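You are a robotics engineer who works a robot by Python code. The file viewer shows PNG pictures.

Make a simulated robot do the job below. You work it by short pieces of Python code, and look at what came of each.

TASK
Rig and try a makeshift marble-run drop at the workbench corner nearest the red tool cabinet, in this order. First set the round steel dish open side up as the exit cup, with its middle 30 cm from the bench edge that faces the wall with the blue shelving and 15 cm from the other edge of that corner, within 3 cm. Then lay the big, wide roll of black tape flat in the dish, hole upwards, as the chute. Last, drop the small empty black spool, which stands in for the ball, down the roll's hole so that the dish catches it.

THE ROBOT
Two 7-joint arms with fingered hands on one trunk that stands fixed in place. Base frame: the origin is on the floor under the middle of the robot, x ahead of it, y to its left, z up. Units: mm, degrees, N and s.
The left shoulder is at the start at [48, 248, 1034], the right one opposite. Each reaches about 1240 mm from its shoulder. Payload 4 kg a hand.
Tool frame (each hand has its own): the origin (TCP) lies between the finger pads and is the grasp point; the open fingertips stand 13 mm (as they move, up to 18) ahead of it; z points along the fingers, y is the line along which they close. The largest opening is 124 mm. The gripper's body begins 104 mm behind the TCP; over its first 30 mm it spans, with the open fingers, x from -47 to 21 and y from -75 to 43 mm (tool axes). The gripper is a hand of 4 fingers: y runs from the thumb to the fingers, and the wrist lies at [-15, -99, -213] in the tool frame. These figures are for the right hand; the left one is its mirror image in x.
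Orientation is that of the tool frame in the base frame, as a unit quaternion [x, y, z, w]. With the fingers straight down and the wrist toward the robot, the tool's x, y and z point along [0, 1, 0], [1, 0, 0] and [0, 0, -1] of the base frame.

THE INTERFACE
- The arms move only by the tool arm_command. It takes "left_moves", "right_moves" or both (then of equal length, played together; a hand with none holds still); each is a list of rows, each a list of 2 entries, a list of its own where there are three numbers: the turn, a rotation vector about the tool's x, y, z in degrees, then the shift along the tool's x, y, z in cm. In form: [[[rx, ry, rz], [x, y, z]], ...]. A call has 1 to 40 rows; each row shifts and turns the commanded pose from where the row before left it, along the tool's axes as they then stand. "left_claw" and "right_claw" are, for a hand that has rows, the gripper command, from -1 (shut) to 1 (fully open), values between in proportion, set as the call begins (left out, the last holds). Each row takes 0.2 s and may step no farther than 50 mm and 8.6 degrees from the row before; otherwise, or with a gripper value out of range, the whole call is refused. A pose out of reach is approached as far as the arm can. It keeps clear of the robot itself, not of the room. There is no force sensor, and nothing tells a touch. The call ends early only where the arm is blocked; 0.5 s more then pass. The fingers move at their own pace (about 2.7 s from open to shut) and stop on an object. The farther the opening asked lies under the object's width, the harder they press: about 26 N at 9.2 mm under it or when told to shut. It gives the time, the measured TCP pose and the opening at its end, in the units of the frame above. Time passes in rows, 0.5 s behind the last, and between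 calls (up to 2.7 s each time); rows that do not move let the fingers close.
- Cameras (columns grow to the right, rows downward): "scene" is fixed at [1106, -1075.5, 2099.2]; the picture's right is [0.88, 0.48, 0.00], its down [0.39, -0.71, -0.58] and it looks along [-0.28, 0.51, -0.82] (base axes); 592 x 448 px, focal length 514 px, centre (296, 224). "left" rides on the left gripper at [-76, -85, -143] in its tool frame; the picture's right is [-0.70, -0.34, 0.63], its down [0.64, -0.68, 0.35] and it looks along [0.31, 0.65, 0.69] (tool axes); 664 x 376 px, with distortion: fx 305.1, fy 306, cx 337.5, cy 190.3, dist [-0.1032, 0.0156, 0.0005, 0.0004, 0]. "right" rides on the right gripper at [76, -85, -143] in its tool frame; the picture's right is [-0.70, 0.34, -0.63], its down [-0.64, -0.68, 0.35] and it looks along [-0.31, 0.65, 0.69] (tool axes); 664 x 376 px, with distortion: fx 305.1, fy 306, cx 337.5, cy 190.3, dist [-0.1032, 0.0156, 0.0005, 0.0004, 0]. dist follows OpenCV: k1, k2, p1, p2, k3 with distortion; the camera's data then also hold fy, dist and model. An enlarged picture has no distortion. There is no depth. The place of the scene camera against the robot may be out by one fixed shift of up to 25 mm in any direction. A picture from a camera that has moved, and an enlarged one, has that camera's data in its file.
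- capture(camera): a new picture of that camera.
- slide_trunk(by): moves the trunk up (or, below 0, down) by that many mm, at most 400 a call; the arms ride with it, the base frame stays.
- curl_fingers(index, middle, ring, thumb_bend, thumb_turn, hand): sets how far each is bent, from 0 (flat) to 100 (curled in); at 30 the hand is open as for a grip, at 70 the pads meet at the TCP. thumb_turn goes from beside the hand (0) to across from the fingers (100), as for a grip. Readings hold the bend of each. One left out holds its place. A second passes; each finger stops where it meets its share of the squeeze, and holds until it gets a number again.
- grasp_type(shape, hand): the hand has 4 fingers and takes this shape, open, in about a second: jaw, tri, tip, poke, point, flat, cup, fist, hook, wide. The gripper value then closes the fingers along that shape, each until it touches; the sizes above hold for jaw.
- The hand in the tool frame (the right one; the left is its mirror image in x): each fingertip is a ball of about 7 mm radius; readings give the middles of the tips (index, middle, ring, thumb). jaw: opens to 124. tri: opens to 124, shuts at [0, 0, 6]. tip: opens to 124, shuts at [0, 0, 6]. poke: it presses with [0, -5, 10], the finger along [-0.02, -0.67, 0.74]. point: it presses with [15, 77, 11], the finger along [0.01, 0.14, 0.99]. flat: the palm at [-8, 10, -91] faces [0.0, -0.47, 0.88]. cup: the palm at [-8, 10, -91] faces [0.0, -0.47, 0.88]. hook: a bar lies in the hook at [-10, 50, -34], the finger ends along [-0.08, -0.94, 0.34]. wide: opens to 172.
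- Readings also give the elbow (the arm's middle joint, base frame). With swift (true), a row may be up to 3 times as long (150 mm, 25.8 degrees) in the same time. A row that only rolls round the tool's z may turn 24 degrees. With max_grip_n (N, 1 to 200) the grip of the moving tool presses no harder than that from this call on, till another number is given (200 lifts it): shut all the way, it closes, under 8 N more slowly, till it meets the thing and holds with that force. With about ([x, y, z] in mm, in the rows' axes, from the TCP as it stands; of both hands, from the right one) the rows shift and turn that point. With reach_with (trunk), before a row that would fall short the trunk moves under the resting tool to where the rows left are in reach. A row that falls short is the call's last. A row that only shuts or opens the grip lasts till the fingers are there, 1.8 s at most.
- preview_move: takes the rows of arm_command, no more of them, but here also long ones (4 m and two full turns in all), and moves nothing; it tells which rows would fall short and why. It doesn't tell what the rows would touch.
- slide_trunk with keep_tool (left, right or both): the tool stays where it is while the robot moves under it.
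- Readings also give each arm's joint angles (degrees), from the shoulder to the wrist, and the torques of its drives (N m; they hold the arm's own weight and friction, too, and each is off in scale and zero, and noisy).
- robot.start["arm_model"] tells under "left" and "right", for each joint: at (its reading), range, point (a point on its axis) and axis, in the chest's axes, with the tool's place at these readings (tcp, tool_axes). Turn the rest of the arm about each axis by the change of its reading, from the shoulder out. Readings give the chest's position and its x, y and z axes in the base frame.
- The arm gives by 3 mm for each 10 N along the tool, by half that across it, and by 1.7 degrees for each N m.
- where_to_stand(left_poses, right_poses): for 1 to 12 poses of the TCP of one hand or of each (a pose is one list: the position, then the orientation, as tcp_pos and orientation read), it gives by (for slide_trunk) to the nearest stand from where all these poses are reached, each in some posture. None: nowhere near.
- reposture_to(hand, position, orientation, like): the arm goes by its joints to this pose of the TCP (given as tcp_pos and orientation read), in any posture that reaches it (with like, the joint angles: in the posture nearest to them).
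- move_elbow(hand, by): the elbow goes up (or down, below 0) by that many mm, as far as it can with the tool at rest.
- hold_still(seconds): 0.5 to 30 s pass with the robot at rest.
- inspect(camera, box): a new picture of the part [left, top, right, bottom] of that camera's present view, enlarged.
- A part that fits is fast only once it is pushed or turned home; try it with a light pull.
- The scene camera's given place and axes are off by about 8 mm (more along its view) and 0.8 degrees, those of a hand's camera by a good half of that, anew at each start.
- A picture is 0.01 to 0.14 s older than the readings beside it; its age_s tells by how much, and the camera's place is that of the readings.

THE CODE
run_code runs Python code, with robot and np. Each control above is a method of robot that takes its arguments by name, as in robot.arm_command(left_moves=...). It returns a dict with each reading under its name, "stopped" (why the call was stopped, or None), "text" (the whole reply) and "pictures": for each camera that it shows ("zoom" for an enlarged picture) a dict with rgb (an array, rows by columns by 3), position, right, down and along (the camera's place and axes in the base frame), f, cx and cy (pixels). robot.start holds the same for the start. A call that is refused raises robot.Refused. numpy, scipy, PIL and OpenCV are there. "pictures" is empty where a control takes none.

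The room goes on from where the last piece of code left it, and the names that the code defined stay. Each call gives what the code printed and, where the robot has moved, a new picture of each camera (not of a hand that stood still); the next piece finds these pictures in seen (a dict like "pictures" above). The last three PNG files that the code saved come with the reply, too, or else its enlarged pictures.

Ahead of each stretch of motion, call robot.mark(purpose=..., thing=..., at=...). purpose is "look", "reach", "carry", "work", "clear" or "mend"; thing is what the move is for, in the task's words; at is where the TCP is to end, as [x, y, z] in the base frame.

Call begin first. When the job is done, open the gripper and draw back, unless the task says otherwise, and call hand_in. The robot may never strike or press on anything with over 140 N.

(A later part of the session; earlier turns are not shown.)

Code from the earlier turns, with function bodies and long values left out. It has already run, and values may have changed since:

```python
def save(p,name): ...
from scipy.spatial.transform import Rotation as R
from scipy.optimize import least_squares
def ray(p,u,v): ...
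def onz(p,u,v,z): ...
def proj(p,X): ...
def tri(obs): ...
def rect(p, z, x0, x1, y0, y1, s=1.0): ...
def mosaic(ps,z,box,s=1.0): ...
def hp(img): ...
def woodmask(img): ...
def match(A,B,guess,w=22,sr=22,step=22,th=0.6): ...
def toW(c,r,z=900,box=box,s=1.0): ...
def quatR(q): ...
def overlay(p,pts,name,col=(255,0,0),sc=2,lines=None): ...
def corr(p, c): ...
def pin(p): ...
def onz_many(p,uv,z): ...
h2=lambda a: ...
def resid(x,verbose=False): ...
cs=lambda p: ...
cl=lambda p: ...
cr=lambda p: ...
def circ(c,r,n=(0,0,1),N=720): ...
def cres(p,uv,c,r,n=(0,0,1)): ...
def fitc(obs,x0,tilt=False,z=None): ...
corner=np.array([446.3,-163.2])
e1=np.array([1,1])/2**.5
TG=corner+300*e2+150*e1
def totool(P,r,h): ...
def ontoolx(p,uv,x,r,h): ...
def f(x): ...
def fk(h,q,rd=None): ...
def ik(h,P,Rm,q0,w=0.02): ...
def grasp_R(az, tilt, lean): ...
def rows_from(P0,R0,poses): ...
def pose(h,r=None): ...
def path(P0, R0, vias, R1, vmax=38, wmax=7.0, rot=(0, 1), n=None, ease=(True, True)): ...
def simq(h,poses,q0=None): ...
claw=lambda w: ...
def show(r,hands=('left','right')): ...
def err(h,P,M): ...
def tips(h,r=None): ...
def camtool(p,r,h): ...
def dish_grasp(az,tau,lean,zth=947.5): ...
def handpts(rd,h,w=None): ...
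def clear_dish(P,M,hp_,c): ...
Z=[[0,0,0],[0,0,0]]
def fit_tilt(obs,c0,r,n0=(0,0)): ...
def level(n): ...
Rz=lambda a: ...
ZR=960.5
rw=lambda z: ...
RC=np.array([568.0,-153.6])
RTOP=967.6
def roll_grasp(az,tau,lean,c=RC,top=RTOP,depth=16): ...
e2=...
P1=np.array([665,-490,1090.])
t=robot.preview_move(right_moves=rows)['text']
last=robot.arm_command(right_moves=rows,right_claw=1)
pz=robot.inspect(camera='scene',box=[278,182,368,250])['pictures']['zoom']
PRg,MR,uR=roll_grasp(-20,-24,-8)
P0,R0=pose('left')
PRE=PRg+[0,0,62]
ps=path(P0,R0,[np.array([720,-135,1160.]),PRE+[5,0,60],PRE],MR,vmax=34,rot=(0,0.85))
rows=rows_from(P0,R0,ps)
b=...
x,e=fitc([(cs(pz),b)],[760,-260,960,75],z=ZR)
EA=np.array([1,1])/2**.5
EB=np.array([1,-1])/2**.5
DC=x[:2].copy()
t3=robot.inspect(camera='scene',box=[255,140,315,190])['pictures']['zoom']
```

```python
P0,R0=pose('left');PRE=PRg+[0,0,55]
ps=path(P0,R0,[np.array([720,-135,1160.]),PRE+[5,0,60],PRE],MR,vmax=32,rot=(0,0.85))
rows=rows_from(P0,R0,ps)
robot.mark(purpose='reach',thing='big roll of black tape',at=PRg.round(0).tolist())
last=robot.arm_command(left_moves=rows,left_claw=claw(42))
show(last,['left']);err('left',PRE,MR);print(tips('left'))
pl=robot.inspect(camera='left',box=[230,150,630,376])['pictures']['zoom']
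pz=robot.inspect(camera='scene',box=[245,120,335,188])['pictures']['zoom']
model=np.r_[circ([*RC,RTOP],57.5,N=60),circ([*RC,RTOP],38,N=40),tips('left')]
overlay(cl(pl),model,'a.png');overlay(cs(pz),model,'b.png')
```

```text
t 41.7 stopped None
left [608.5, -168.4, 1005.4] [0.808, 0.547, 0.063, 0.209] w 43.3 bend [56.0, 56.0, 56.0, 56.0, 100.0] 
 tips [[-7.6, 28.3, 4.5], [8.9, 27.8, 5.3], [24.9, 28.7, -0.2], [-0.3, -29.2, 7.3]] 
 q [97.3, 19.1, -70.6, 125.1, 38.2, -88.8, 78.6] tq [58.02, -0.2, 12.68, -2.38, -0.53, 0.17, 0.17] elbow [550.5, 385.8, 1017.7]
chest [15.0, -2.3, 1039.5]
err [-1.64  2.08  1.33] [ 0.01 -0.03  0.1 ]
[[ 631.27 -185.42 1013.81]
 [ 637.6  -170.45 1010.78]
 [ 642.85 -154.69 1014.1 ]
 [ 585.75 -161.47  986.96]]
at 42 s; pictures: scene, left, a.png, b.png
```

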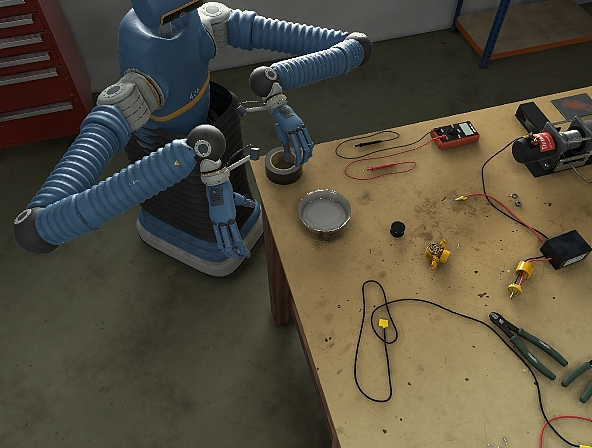

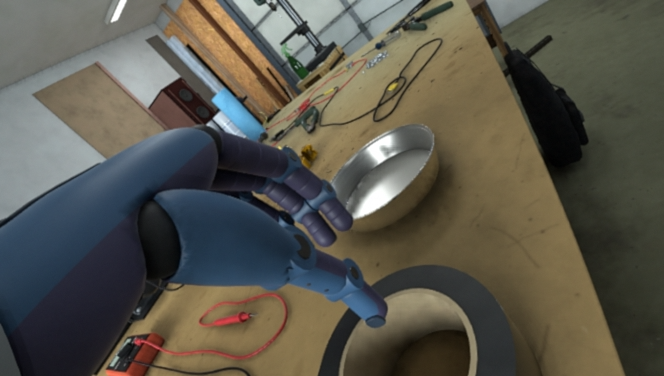

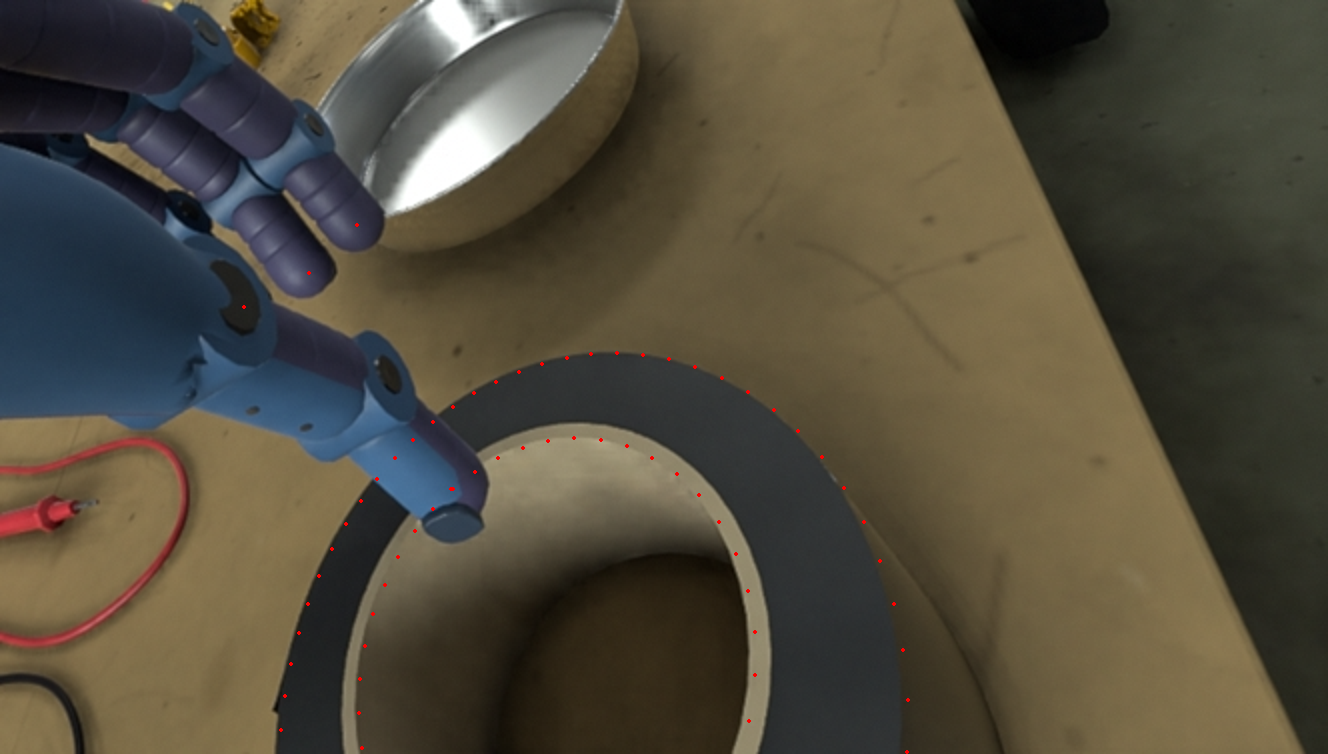

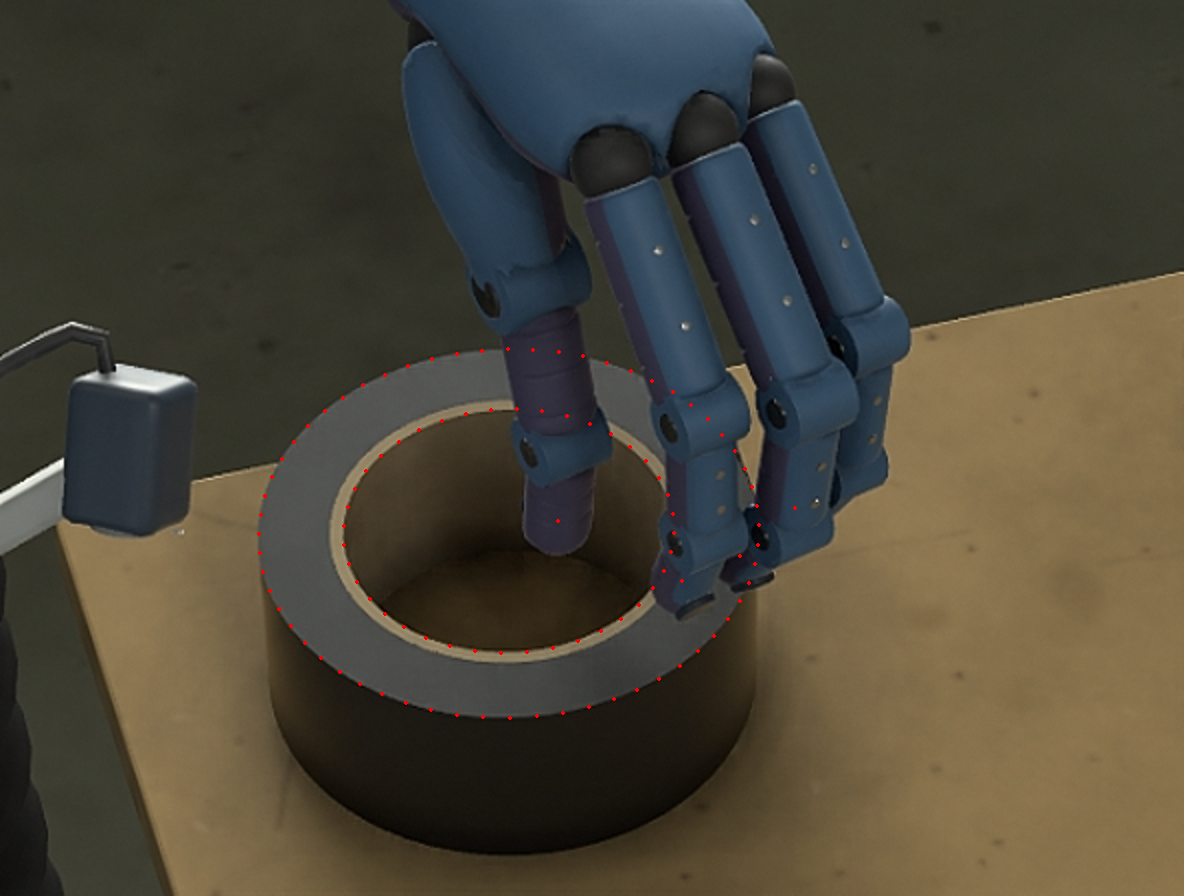

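```python
P0,R0=pose('left')
ps=path(P0,R0,[PRg+[0,0,25],PRg],MR,vmax=15)
robot.mark(purpose='reach',thing='big roll of black tape',at=PRg.round(0).tolist())
last=robot.arm_command(left_moves=rows_from(P0,R0,ps))
show(last,['left']);err('left',PRg,MR);print(tips('left'))
if last['stopped'] is None and np.linalg.norm(pose('left')[0]-PRg)<4:
    last=robot.arm_command(left_moves=[Z],left_claw=-1)
    show(last,['left']);T=tips('left');print(T,np.linalg.norm(T[:,:2]-RC,axis=1))
pl=robot.inspect(camera='left',box=[230,120,630,376])['pictures']['zoom']
pz=robot.inspect(camera='scene',box=[245,125,335,193])['pictures']['zoom']
model=np.r_[circ([*RC,RTOP],57.5,N=60),circ([*RC,RTOP],38,N=40),tips('left')]
overlay(cl(pl),model,'a.png');overlay(cs(pz),model,'b.png')
```

```text
t 43.4 stopped None
left [610.5, -171.1, 951.6] [0.808, 0.547, 0.063, 0.209] w 43.3 bend [56.0, 56.0, 56.0, 56.0, 100.0] 
 tips [[-7.6, 28.3, 4.5], [8.9, 27.8, 5.3], [24.9, 28.7, -0.2], [-0.3, -29.2, 7.3]] 
 q [93.7, 19.9, -74.2, 126.2, 32.8, -87.1, 80.0] tq [56.96, -0.05, 12.51, -0.74, -0.65, 0.29, 0.04] elbow [548.6, 395.4, 981.9]
chest [14.8, -2.9, 1038.2]
err [ 0.36 -0.62  2.53] [ 0.01 -0.03  0.1 ]
[[ 633.27 -188.12  960.01]
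 [ 639.6  -173.15  956.98]
 [ 644.85 -157.39  960.3 ]
 [ 587.75 -164.17  933.16]]
t 44.9 stopped None
left [609.9, -170.2, 949.8] [0.808, 0.547, 0.063, 0.209] w 19.3 bend [65.0, 65.0, 67.0, 63.0, 100.0] 
 tips [[-8.8, 15.5, 4.7], [8.7, 15.1, 5.4], [25.4, 12.1, 0.1], [0.1, -17.5, 7.0]] 
 q [93.6, 19.8, -74.3, 126.2, 32.7, -87.1, 80.0] tq [57.0, -0.63, 12.13, -0.74, -0.79, 0.32, 0.11] elbow [546.5, 392.1, 985.2]
chest [14.8, -2.8, 1038.2]
[[ 621.29 -184.34  952.97]
 [ 628.06 -168.47  949.95]
 [ 630.31 -150.9   951.41]
 [ 597.24 -166.5   936.34]] [61.52 61.88 62.37 31.96]
at 45 s; pictures: scene, left, a.png, b.png
```

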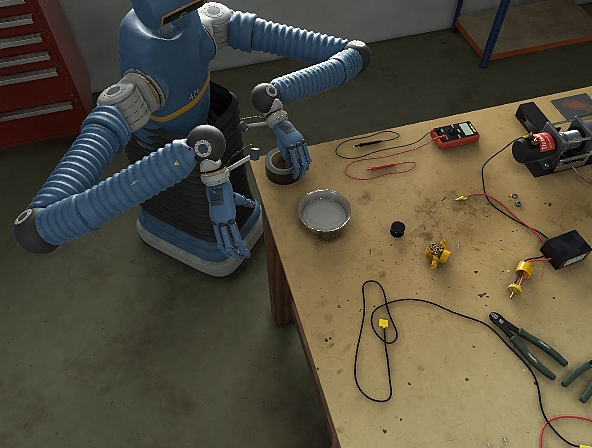

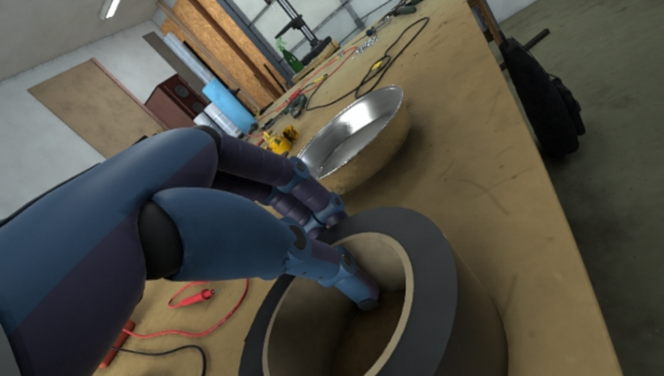

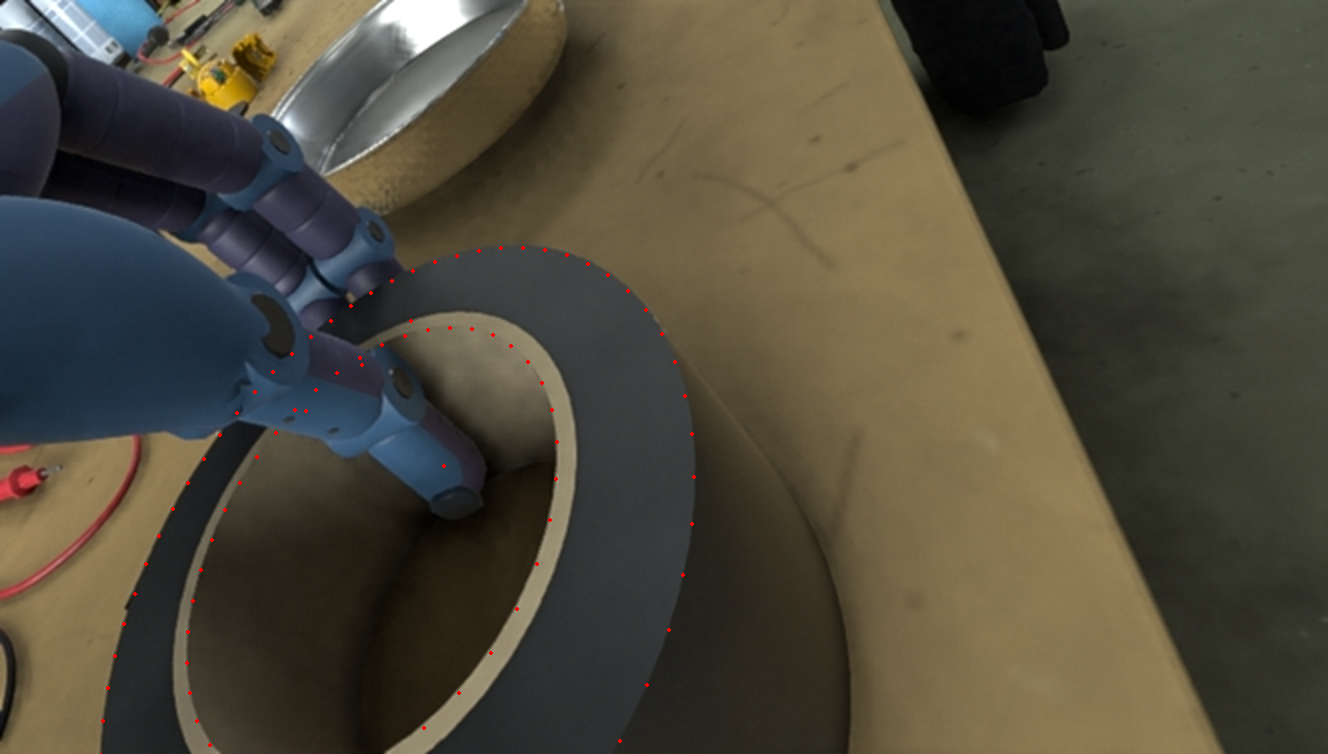

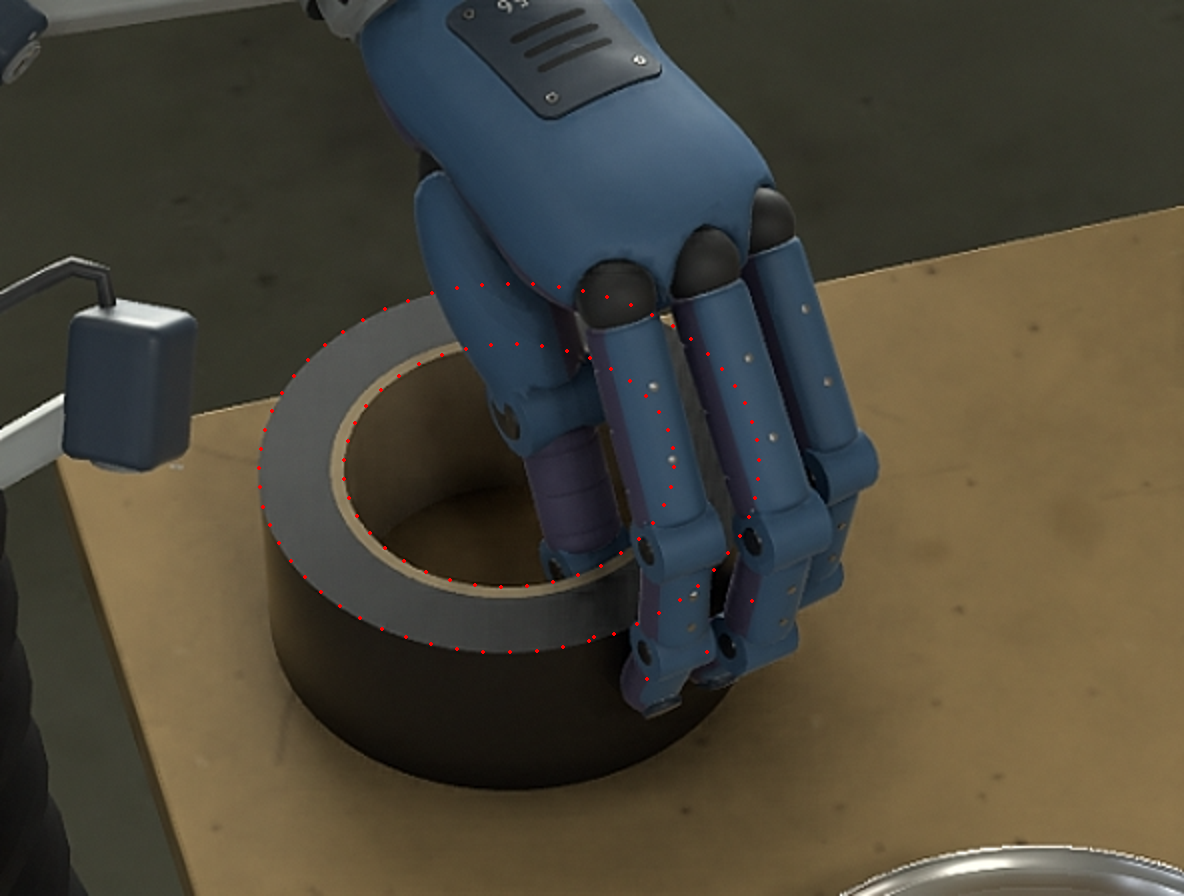

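```python
P0,R0=pose('left');rT=totool([*RC,RTOP],last,'left');nT0=np.array([0,0,1.])@R0
P1=P0+[8,-4,30]
ps=path(P0,R0,[P0+[0,0,16],P1],R0,vmax=14)
robot.mark(purpose='carry',thing='big roll of black tape',at=(P0+np.r_[DC-RC,11]).round(0).tolist())
last=robot.arm_command(left_moves=rows_from(P0,R0,ps))
show(last,['left'])
def rollmodel():
    p1,m1=pose('left');return np.r_[circ(p1+m1@rT,57.5,m1@nT0,N=60),circ(p1+m1@rT,38,m1@nT0,N=40),tips('left')]
pl=robot.inspect(camera='left',box=[230,120,630,376])['pictures']['zoom']
pz=robot.inspect(camera='scene',box=[245,120,335,188])['pictures']['zoom']
overlay(cl(pl),rollmodel(),'a.png');overlay(cs(pz),rollmodel(),'b.png')
```

```text
t 46.4 stopped None
left [618.8, -175.1, 979.9] [0.807, 0.548, 0.063, 0.209] w 16.0 bend [65.0, 65.0, 68.0, 64.0, 100.0] 
 tips [[-8.8, 15.5, 4.7], [9.3, 13.7, 5.4], [25.4, 10.7, -0.2], [0.3, -14.9, 7.1]] 
 q [96.0, 19.1, -72.4, 124.4, 35.6, -87.2, 78.8] tq [59.53, -0.66, 13.39, -1.35, -0.79, 0.17, 0.07] elbow [548.0, 384.2, 1002.7]
chest [13.9, -4.0, 1037.3]
at 46 s; pictures: scene, left, a.png, b.png
```

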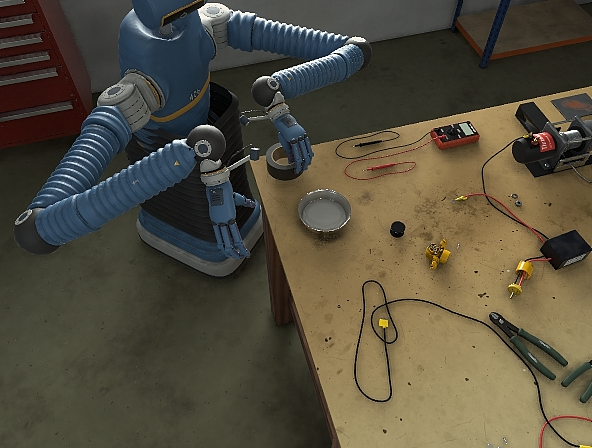

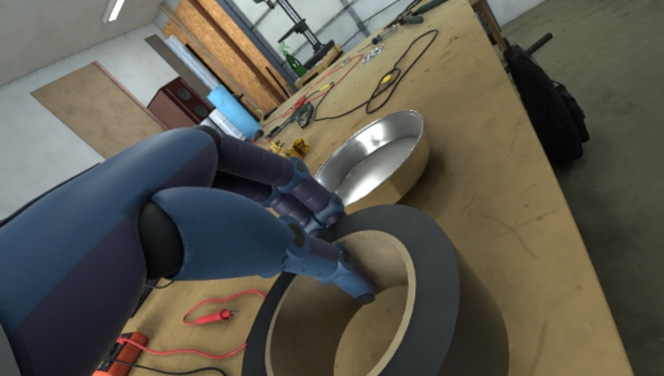

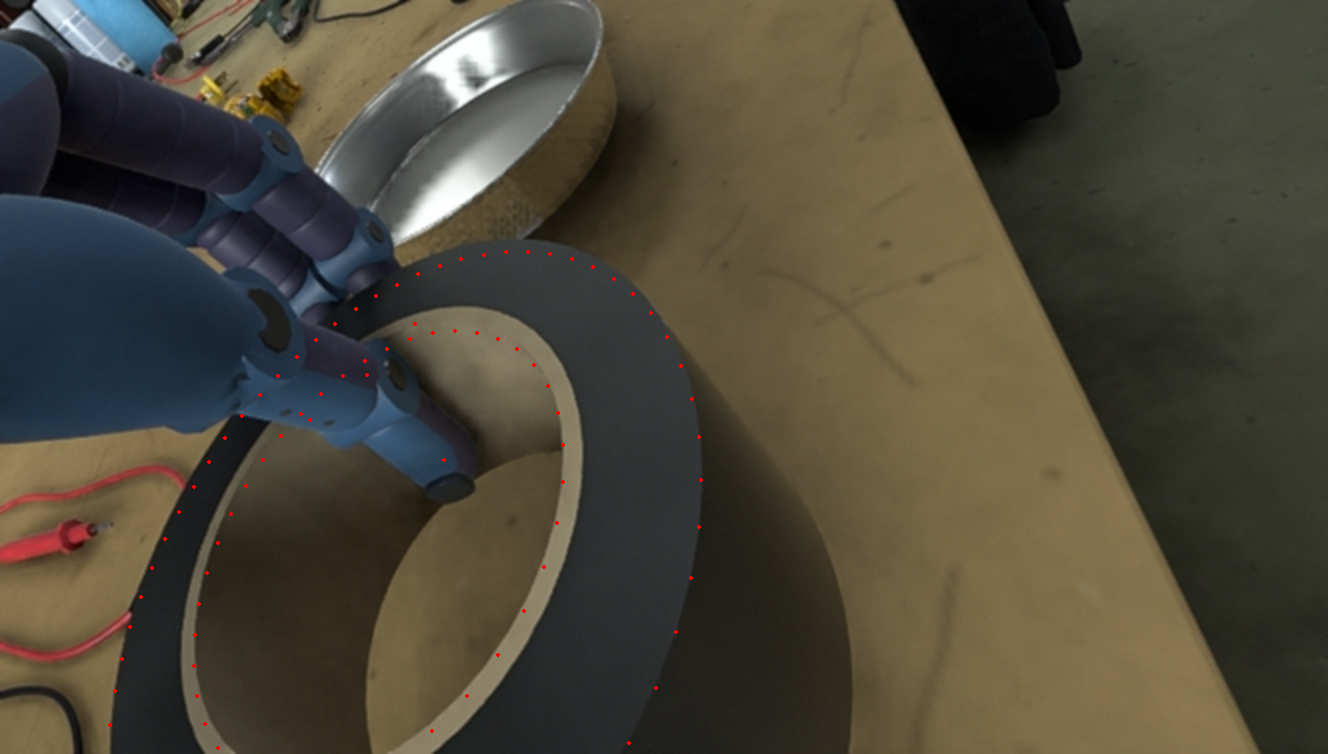

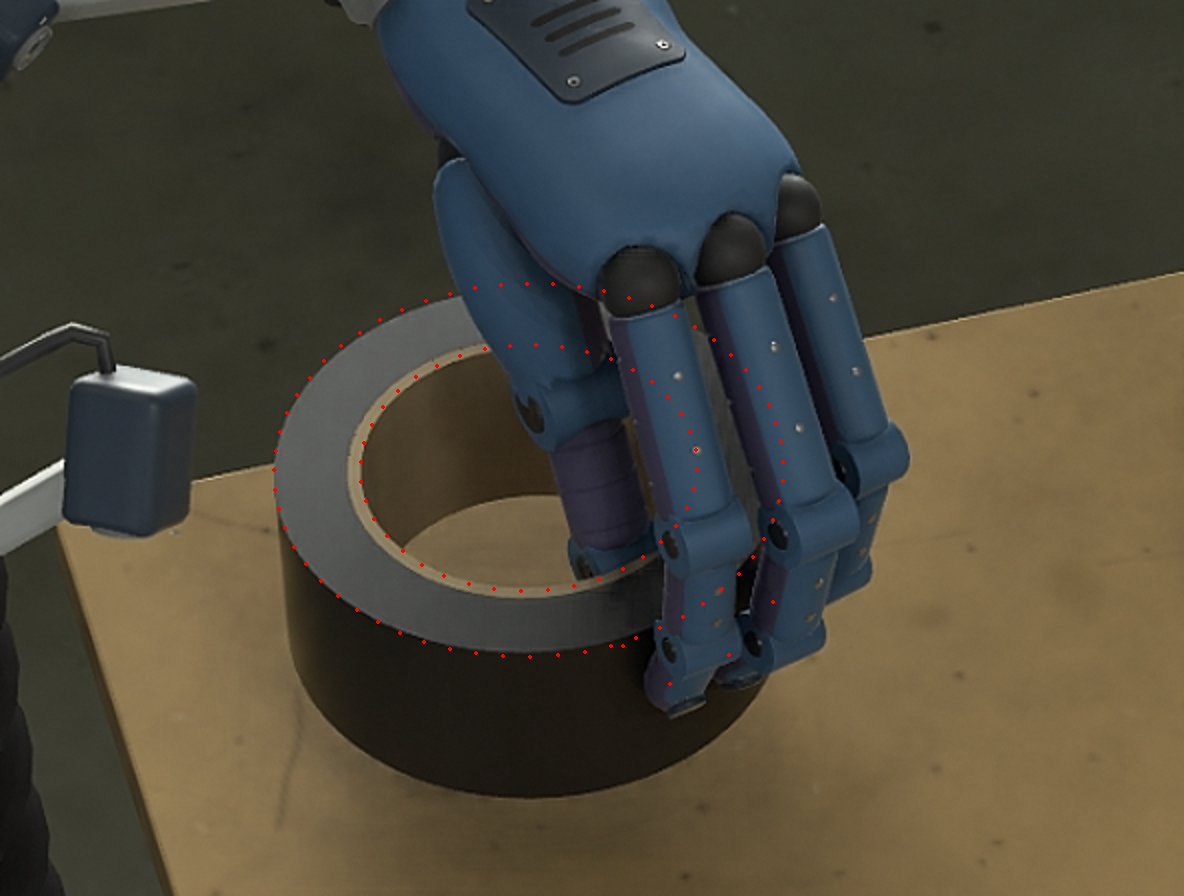

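```python
P0,R0=pose('left')
M1=R0@R.from_euler('x',1.5,degrees=True).as_matrix()   # takes out the small sag
P1=np.r_[DC,973+48]-R0@rT
ps=path(P0,R0,[P0+[15,-8,50],P1+[-45,24,22],P1],M1,vmax=26)
for P,M in ps:
    c=P+M@rT;print(P.round(0),'gap',round(np.linalg.norm(c[:2]-DC)-132.5),'bottom',round(c[2]-48))
cam=P1+M1@[-76,-85,-143];pr_,mr_=pose('right')
rp=np.r_[tips('right'),[pr_+mr_@v for v in ([76,-85,-143],[0,-46,-58],[0,-26,-110],[-15,-99,-213])]]
print('cam',cam,np.linalg.norm(rp-cam,axis=1))
rows=rows_from(P0,R0,ps);t=robot.preview_move(left_moves=rows)['text'];print(t)
assert 'every row is in reach' in t and np.linalg.norm(rp-cam,axis=1).min()>90
assert all((P+M@rT)[2]-48>972 or np.linalg.norm((P+M@rT)[:2]-DC)>155 for P,M in ps)
last=robot.arm_command(left_moves=rows)
show(last,['left']);err('left',P1,M1)
pl=robot.inspect(camera='left',box=[230,120,630,376])['pictures']['zoom']
pz=robot.inspect(camera='scene',box=[275,165,375,241])['pictures']['zoom']
mod=np.r_[rollmodel(),circ([*DC,ZR],75,N=60)]
overlay(cl(pl),mod,'a.png');overlay(cs(pz),mod,'b.png')
```

```text
[ 621. -176.  985.] gap 73 bottom 955
[ 632. -182.  999.] gap 61 bottom 968
[ 651. -192. 1009.] gap 39 bottom 979
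[ 671. -203. 1015.] gap 16 bottom 985
[ 692. -215. 1018.] gap -8 bottom 988
[ 713. -226. 1019.] gap -32 bottom 989
[ 735. -238. 1018.] gap -56 bottom 989
[ 756. -249. 1016.] gap -80 bottom 987
[ 776. -260. 1012.] gap -103 bottom 983
[ 790. -268. 1008.] gap -120 bottom 979
[ 799. -273. 1004.] gap -130 bottom 975
[ 802. -274. 1003.] gap -132 bottom 974
cam [ 654.3  -279.01 1111.18] [273.76 277.71 284.35 147.52 203.74 186.35 229.58 272.28]
every row is in reach
left fingertips at the last pose, as now bent (base frame): [[815.0, -288.0, 1005.0], [819.0, -271.0, 1003.0], [822.0, -254.0, 1004.0], [791.0, -271.0, 991.0]]
t 49.2 stopped None
left [802.5, -273.3, 1001.6] [0.809, 0.55, 0.057, 0.199] w 15.8 bend [65.0, 65.0, 68.0, 65.0, 100.0] 
 tips [[-8.8, 15.5, 4.7], [9.3, 13.7, 5.4], [24.8, 10.4, 0.4], [1.3, -14.9, 7.0]] 
 q [97.9, 7.9, -72.5, 92.8, 38.1, -72.1, 65.6] tq [70.42, -0.93, 13.71, 0.16, -0.59, 0.63, 0.11] elbow [566.8, 283.8, 1022.7]
chest [15.6, -4.7, 1040.8]
err [ 0.68  0.71 -1.6 ] [-0.14  0.1  -0.13]
at 49 s; pictures: scene, left, a.png, b.png
```

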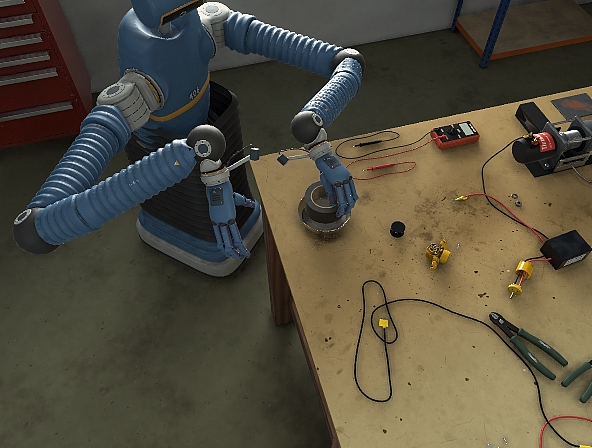

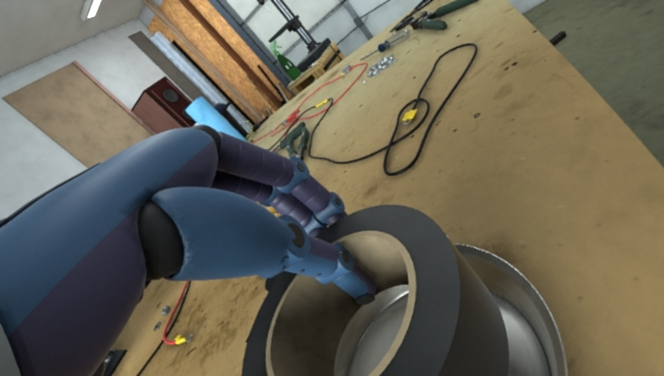

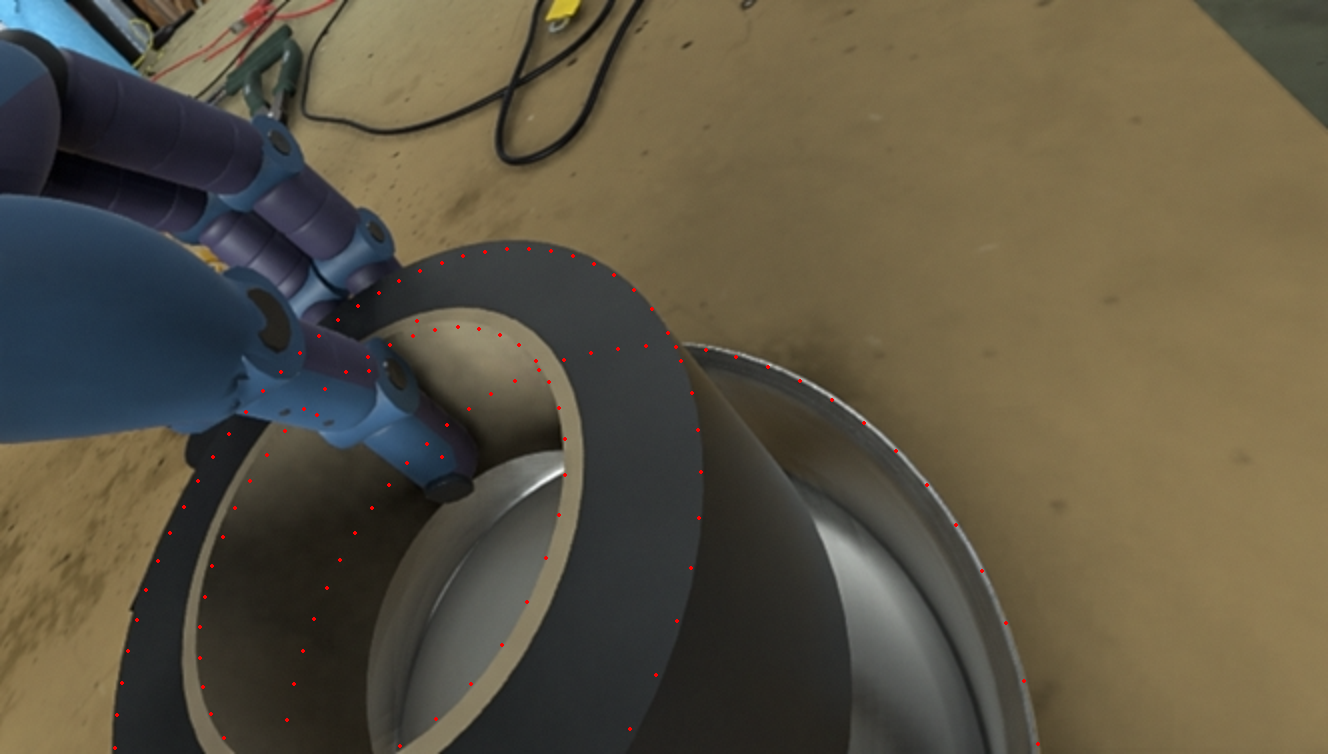

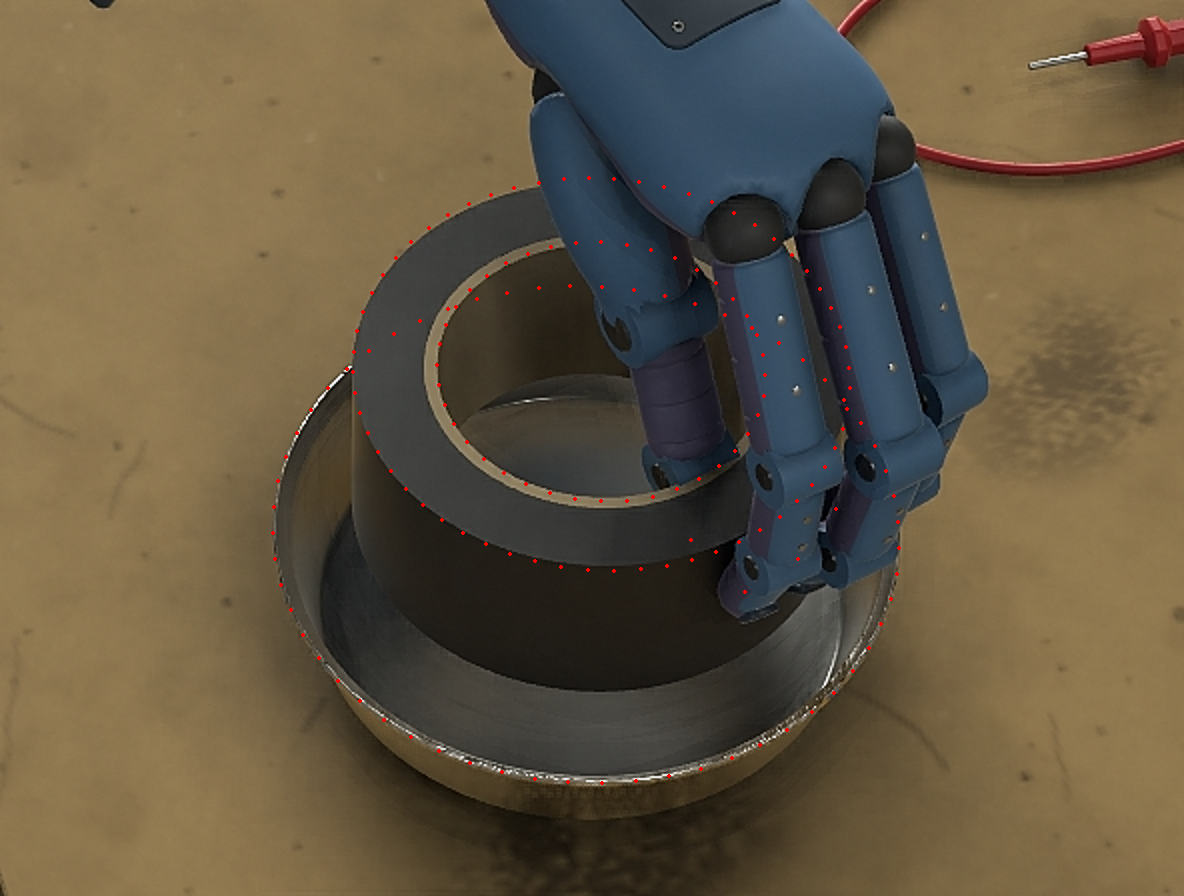

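```python
oS=h2([(540,185),(430,228),(352,360),(390,470),(480,540),(610,566),(720,546)])
oL=h2([(520,239),(400,267),(620,277),(685,360),(703,470),(690,580),(630,750),(112,745),(135,600)])
iS=h2([(560,251),(470,292),(439,370),(480,455),(605,497),(700,476)])
iL=h2([(460,321),(540,365),(566,460),(520,610),(400,742),(196,660),(230,510)])
def f(x):
    n=(x[3]/100,x[4]/100,1)
    return np.concatenate([cres(cs(pz),oS,x[:3],57.6,n),cres(cl(pl),oL,x[:3],57.6,n),cres(cs(pz),iS,x[:3],38,n),cres(cl(pl),iL,x[:3],38,n)])
s=least_squares(f,[760,-257,1021,1,1],diff_step=1e-4);print(s.x,np.sqrt(np.mean(s.fun**2)))
n=np.array([s.x[3]/100,s.x[4]/100,1]);n/=np.linalg.norm(n);cB=s.x[:3]-48*n;print('bottom centre',cB,'dish',DC,'tilt',np.degrees(np.arccos(n[2])))
dS=h2([(352,367),(275,520),(340,680),(470,765),(600,786),(750,753),(860,665),(899,560)])
dL=h2([(685,343),(800,378),(900,448),(985,570),(1040,745)])
print(fitc([(cs(pz),dS),(cl(pl),dL)],[760,-257,960,75]))
print(tips('left'))
```

```text
[ 761.18 -257.35 1021.41   -1.16   -0.24] 0.3628592504516463
bottom centre [ 761.74 -257.23  973.42] dish [ 759.88 -257.52] tilt 0.6802610479272526
(array([ 760.36, -258.27,  960.88,   75.02]), np.float64(0.3025985477662773))
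[[ 813.99 -287.44 1004.38]
 [ 819.68 -270.54 1000.76]
 [ 821.28 -254.05 1002.09]
 [ 792.26 -269.23  989.3 ]]
at 49 s; pictures: none, as the robot has not moved
```

```python
P0,R0=pose('left');DC=np.array([760.1,-257.9])
dl=np.r_[DC-2*uR[:2]-cB[:2],-42.6];P1=P0+dl;print(dl)
ps=path(P0,R0,[P0+dl*[1,1,0.45],P1],R0,vmax=10)
robot.mark(purpose='carry',thing='big roll of black tape',at=P1.round(0).tolist())
last=robot.arm_command(left_moves=rows_from(P0,R0,ps))
show(last,['left']);err('left',P1,R0);print(tips('left'))
pl=robot.inspect(camera='left',box=[230,120,630,376])['pictures']['zoom']
pz=robot.inspect(camera='scene',box=[275,170,375,246])['pictures']['zoom']
c=np.r_[DC-2*uR[:2],979.3]
mod=np.r_[circ(c,57.6,N=60),circ(c,38,N=40),circ([*DC,ZR],75,N=60)]
overlay(cl(pl),mod,'a.png');overlay(cs(pz),mod,'b.png')
```

```text
[ -3.51   0.02 -42.6 ]
t 50.9 stopped None
left [797.8, -274.3, 963.3] [0.81, 0.549, 0.057, 0.199] w 15.7 bend [64.0, 65.0, 68.0, 65.0, 100.0] 
 tips [[-8.8, 15.5, 4.7], [9.3, 13.7, 5.4], [24.8, 10.4, 0.4], [1.3, -14.9, 7.0]] 
 q [95.3, 8.4, -74.2, 94.2, 35.2, -71.0, 67.4] tq [63.43, -0.41, 12.6, 0.75, -0.17, 0.09, -0.06] elbow [563.2, 290.2, 1000.1]
chest [14.5, -3.8, 1040.8]
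err [-1.19 -1.02  4.3 ] [ 0.02 -0.03  0.16]
[[ 809.25 -288.48  966.08]
 [ 814.98 -271.58  962.46]
 [ 816.63 -255.1   963.81]
 [ 787.57 -270.19  951.  ]]
at 51 s; pictures: scene, left, a.png, b.png
```

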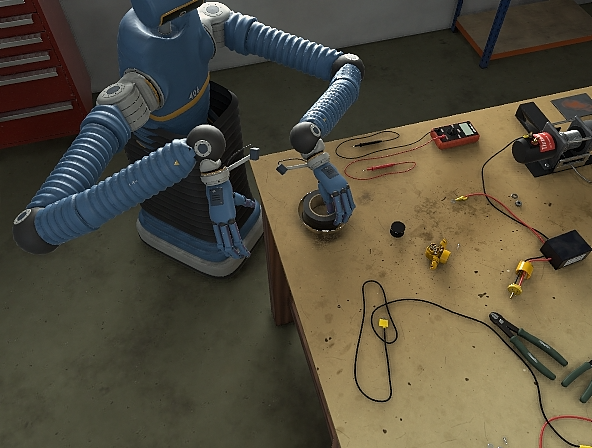

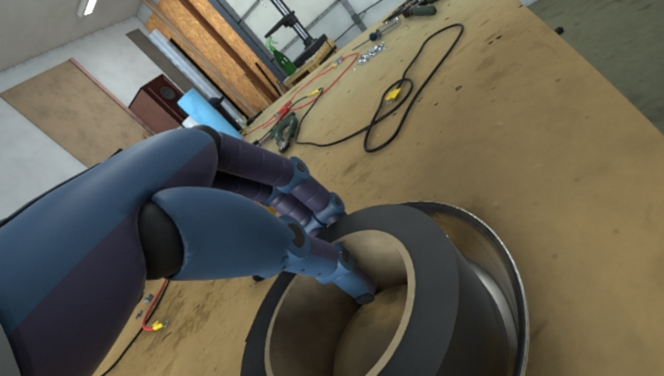

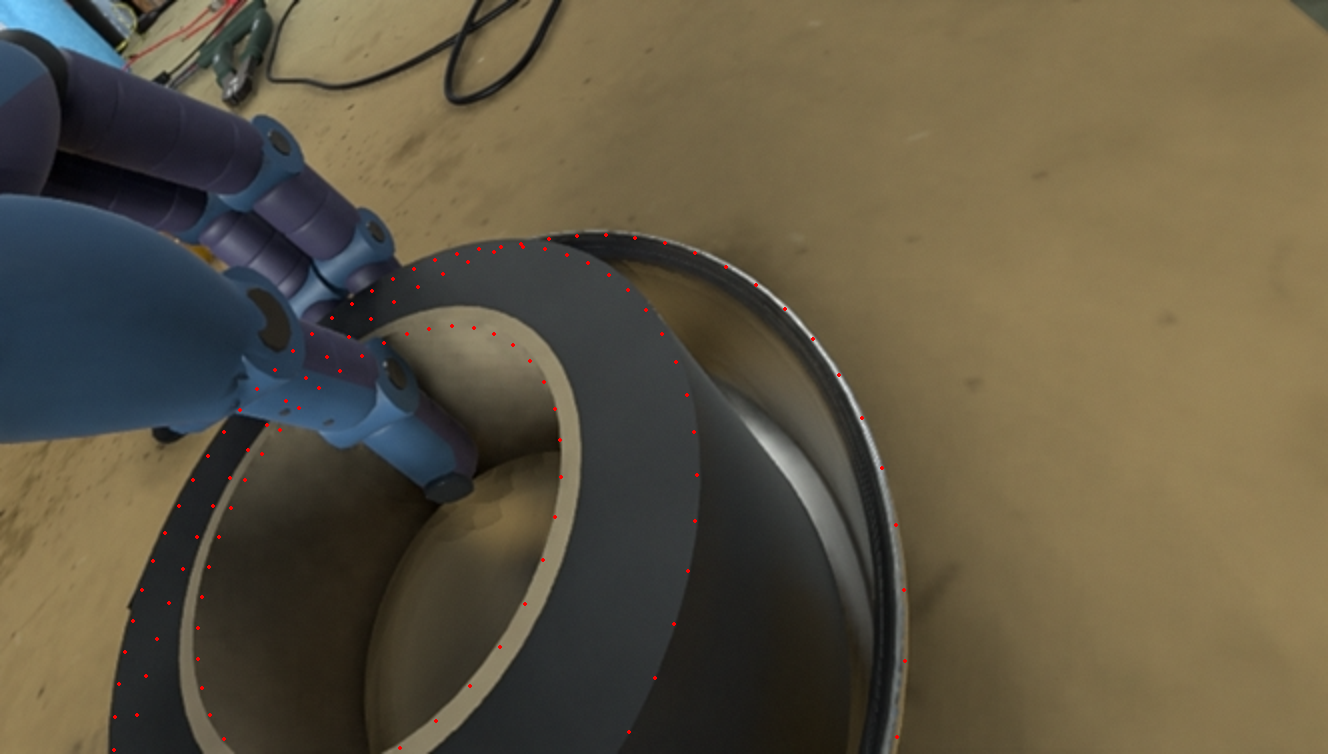

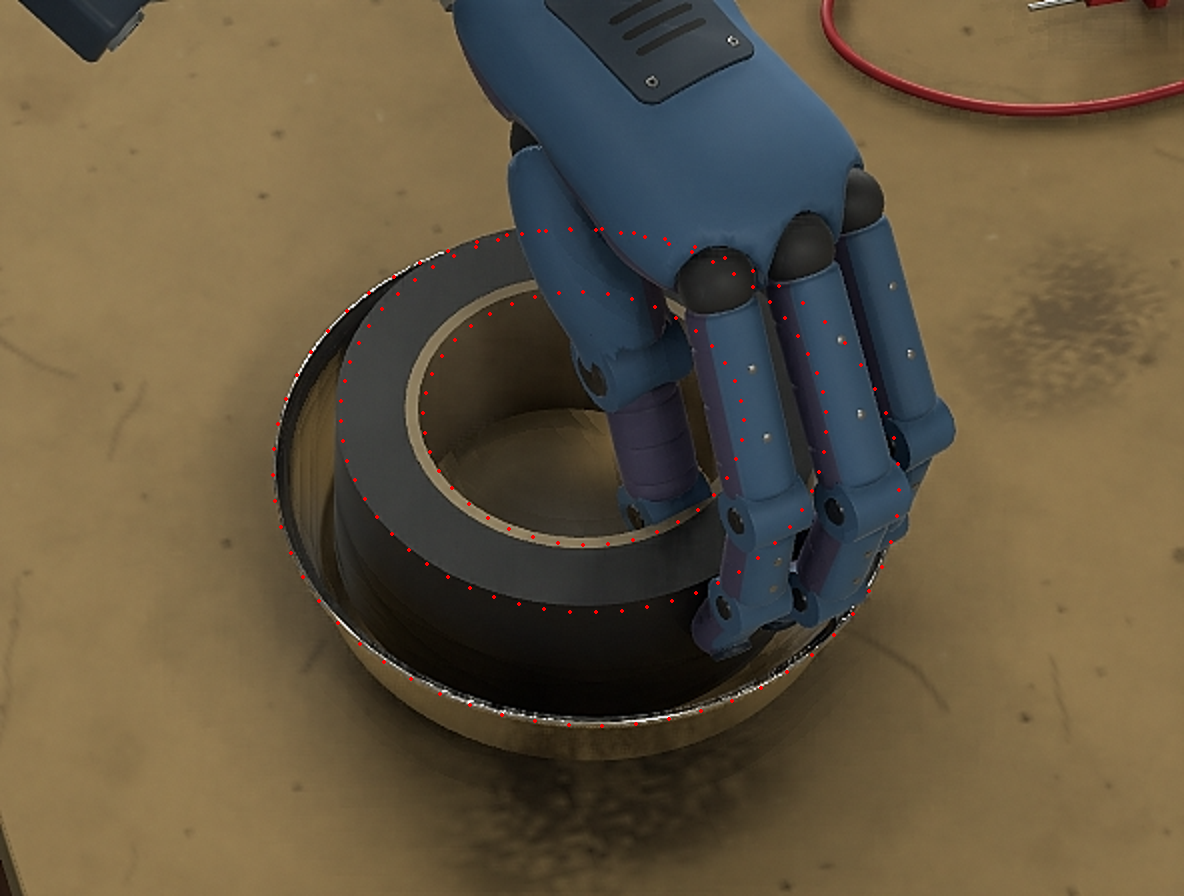

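```python
P0,R0=pose('left');P1=P0+[6,0,62]
ps=path(P0,R0,[P0+[0,0,40],P1],R0,vmax=22)
robot.mark(purpose='clear',thing='big roll of black tape',at=P1.round(0).tolist())
last=robot.arm_command(left_moves=[Z,Z]+rows_from(P0,R0,ps),left_claw=claw(29))
show(last,['left']);err('left',P1,R0);print(tips('left'))
pl=robot.inspect(camera='left',box=[230,150,630,376])['pictures']['zoom']
pz=robot.inspect(camera='scene',box=[275,170,375,246])['pictures']['zoom']
c=np.r_[DC-2*uR[:2],980.5]
mod=np.r_[circ(c,57.6,N=60),circ(c,38,N=40),circ([*DC,ZR],75,N=60)]
overlay(cl(pl),mod,'a.png');overlay(cs(pz),mod,'b.png')
```

```text
t 53.7 stopped None
left [804.8, -274.6, 1023.1] [0.809, 0.55, 0.056, 0.199] w 30.7 bend [61.0, 61.0, 61.0, 60.0, 100.0] 
 tips [[-8.5, 22.2, 3.8], [8.3, 23.1, 4.8], [24.8, 21.4, 0.4], [1.4, -23.0, 6.6]] 
 q [99.9, 7.6, -72.0, 91.7, 40.1, -72.3, 65.0] tq [67.15, -1.07, 13.2, 0.07, -0.56, 0.49, 0.07] elbow [567.4, 280.1, 1035.9]
chest [14.8, -4.5, 1038.9]
err [ 1.  -0.3 -2.2] [ 0.05 -0.06 -0.18]
[[ 821.94 -290.35 1029.23]
 [ 829.56 -275.57 1026.51]
 [ 833.13 -258.83 1027.76]
 [ 787.43 -267.78 1008.06]]
at 54 s; pictures: scene, left, a.png, b.png
```

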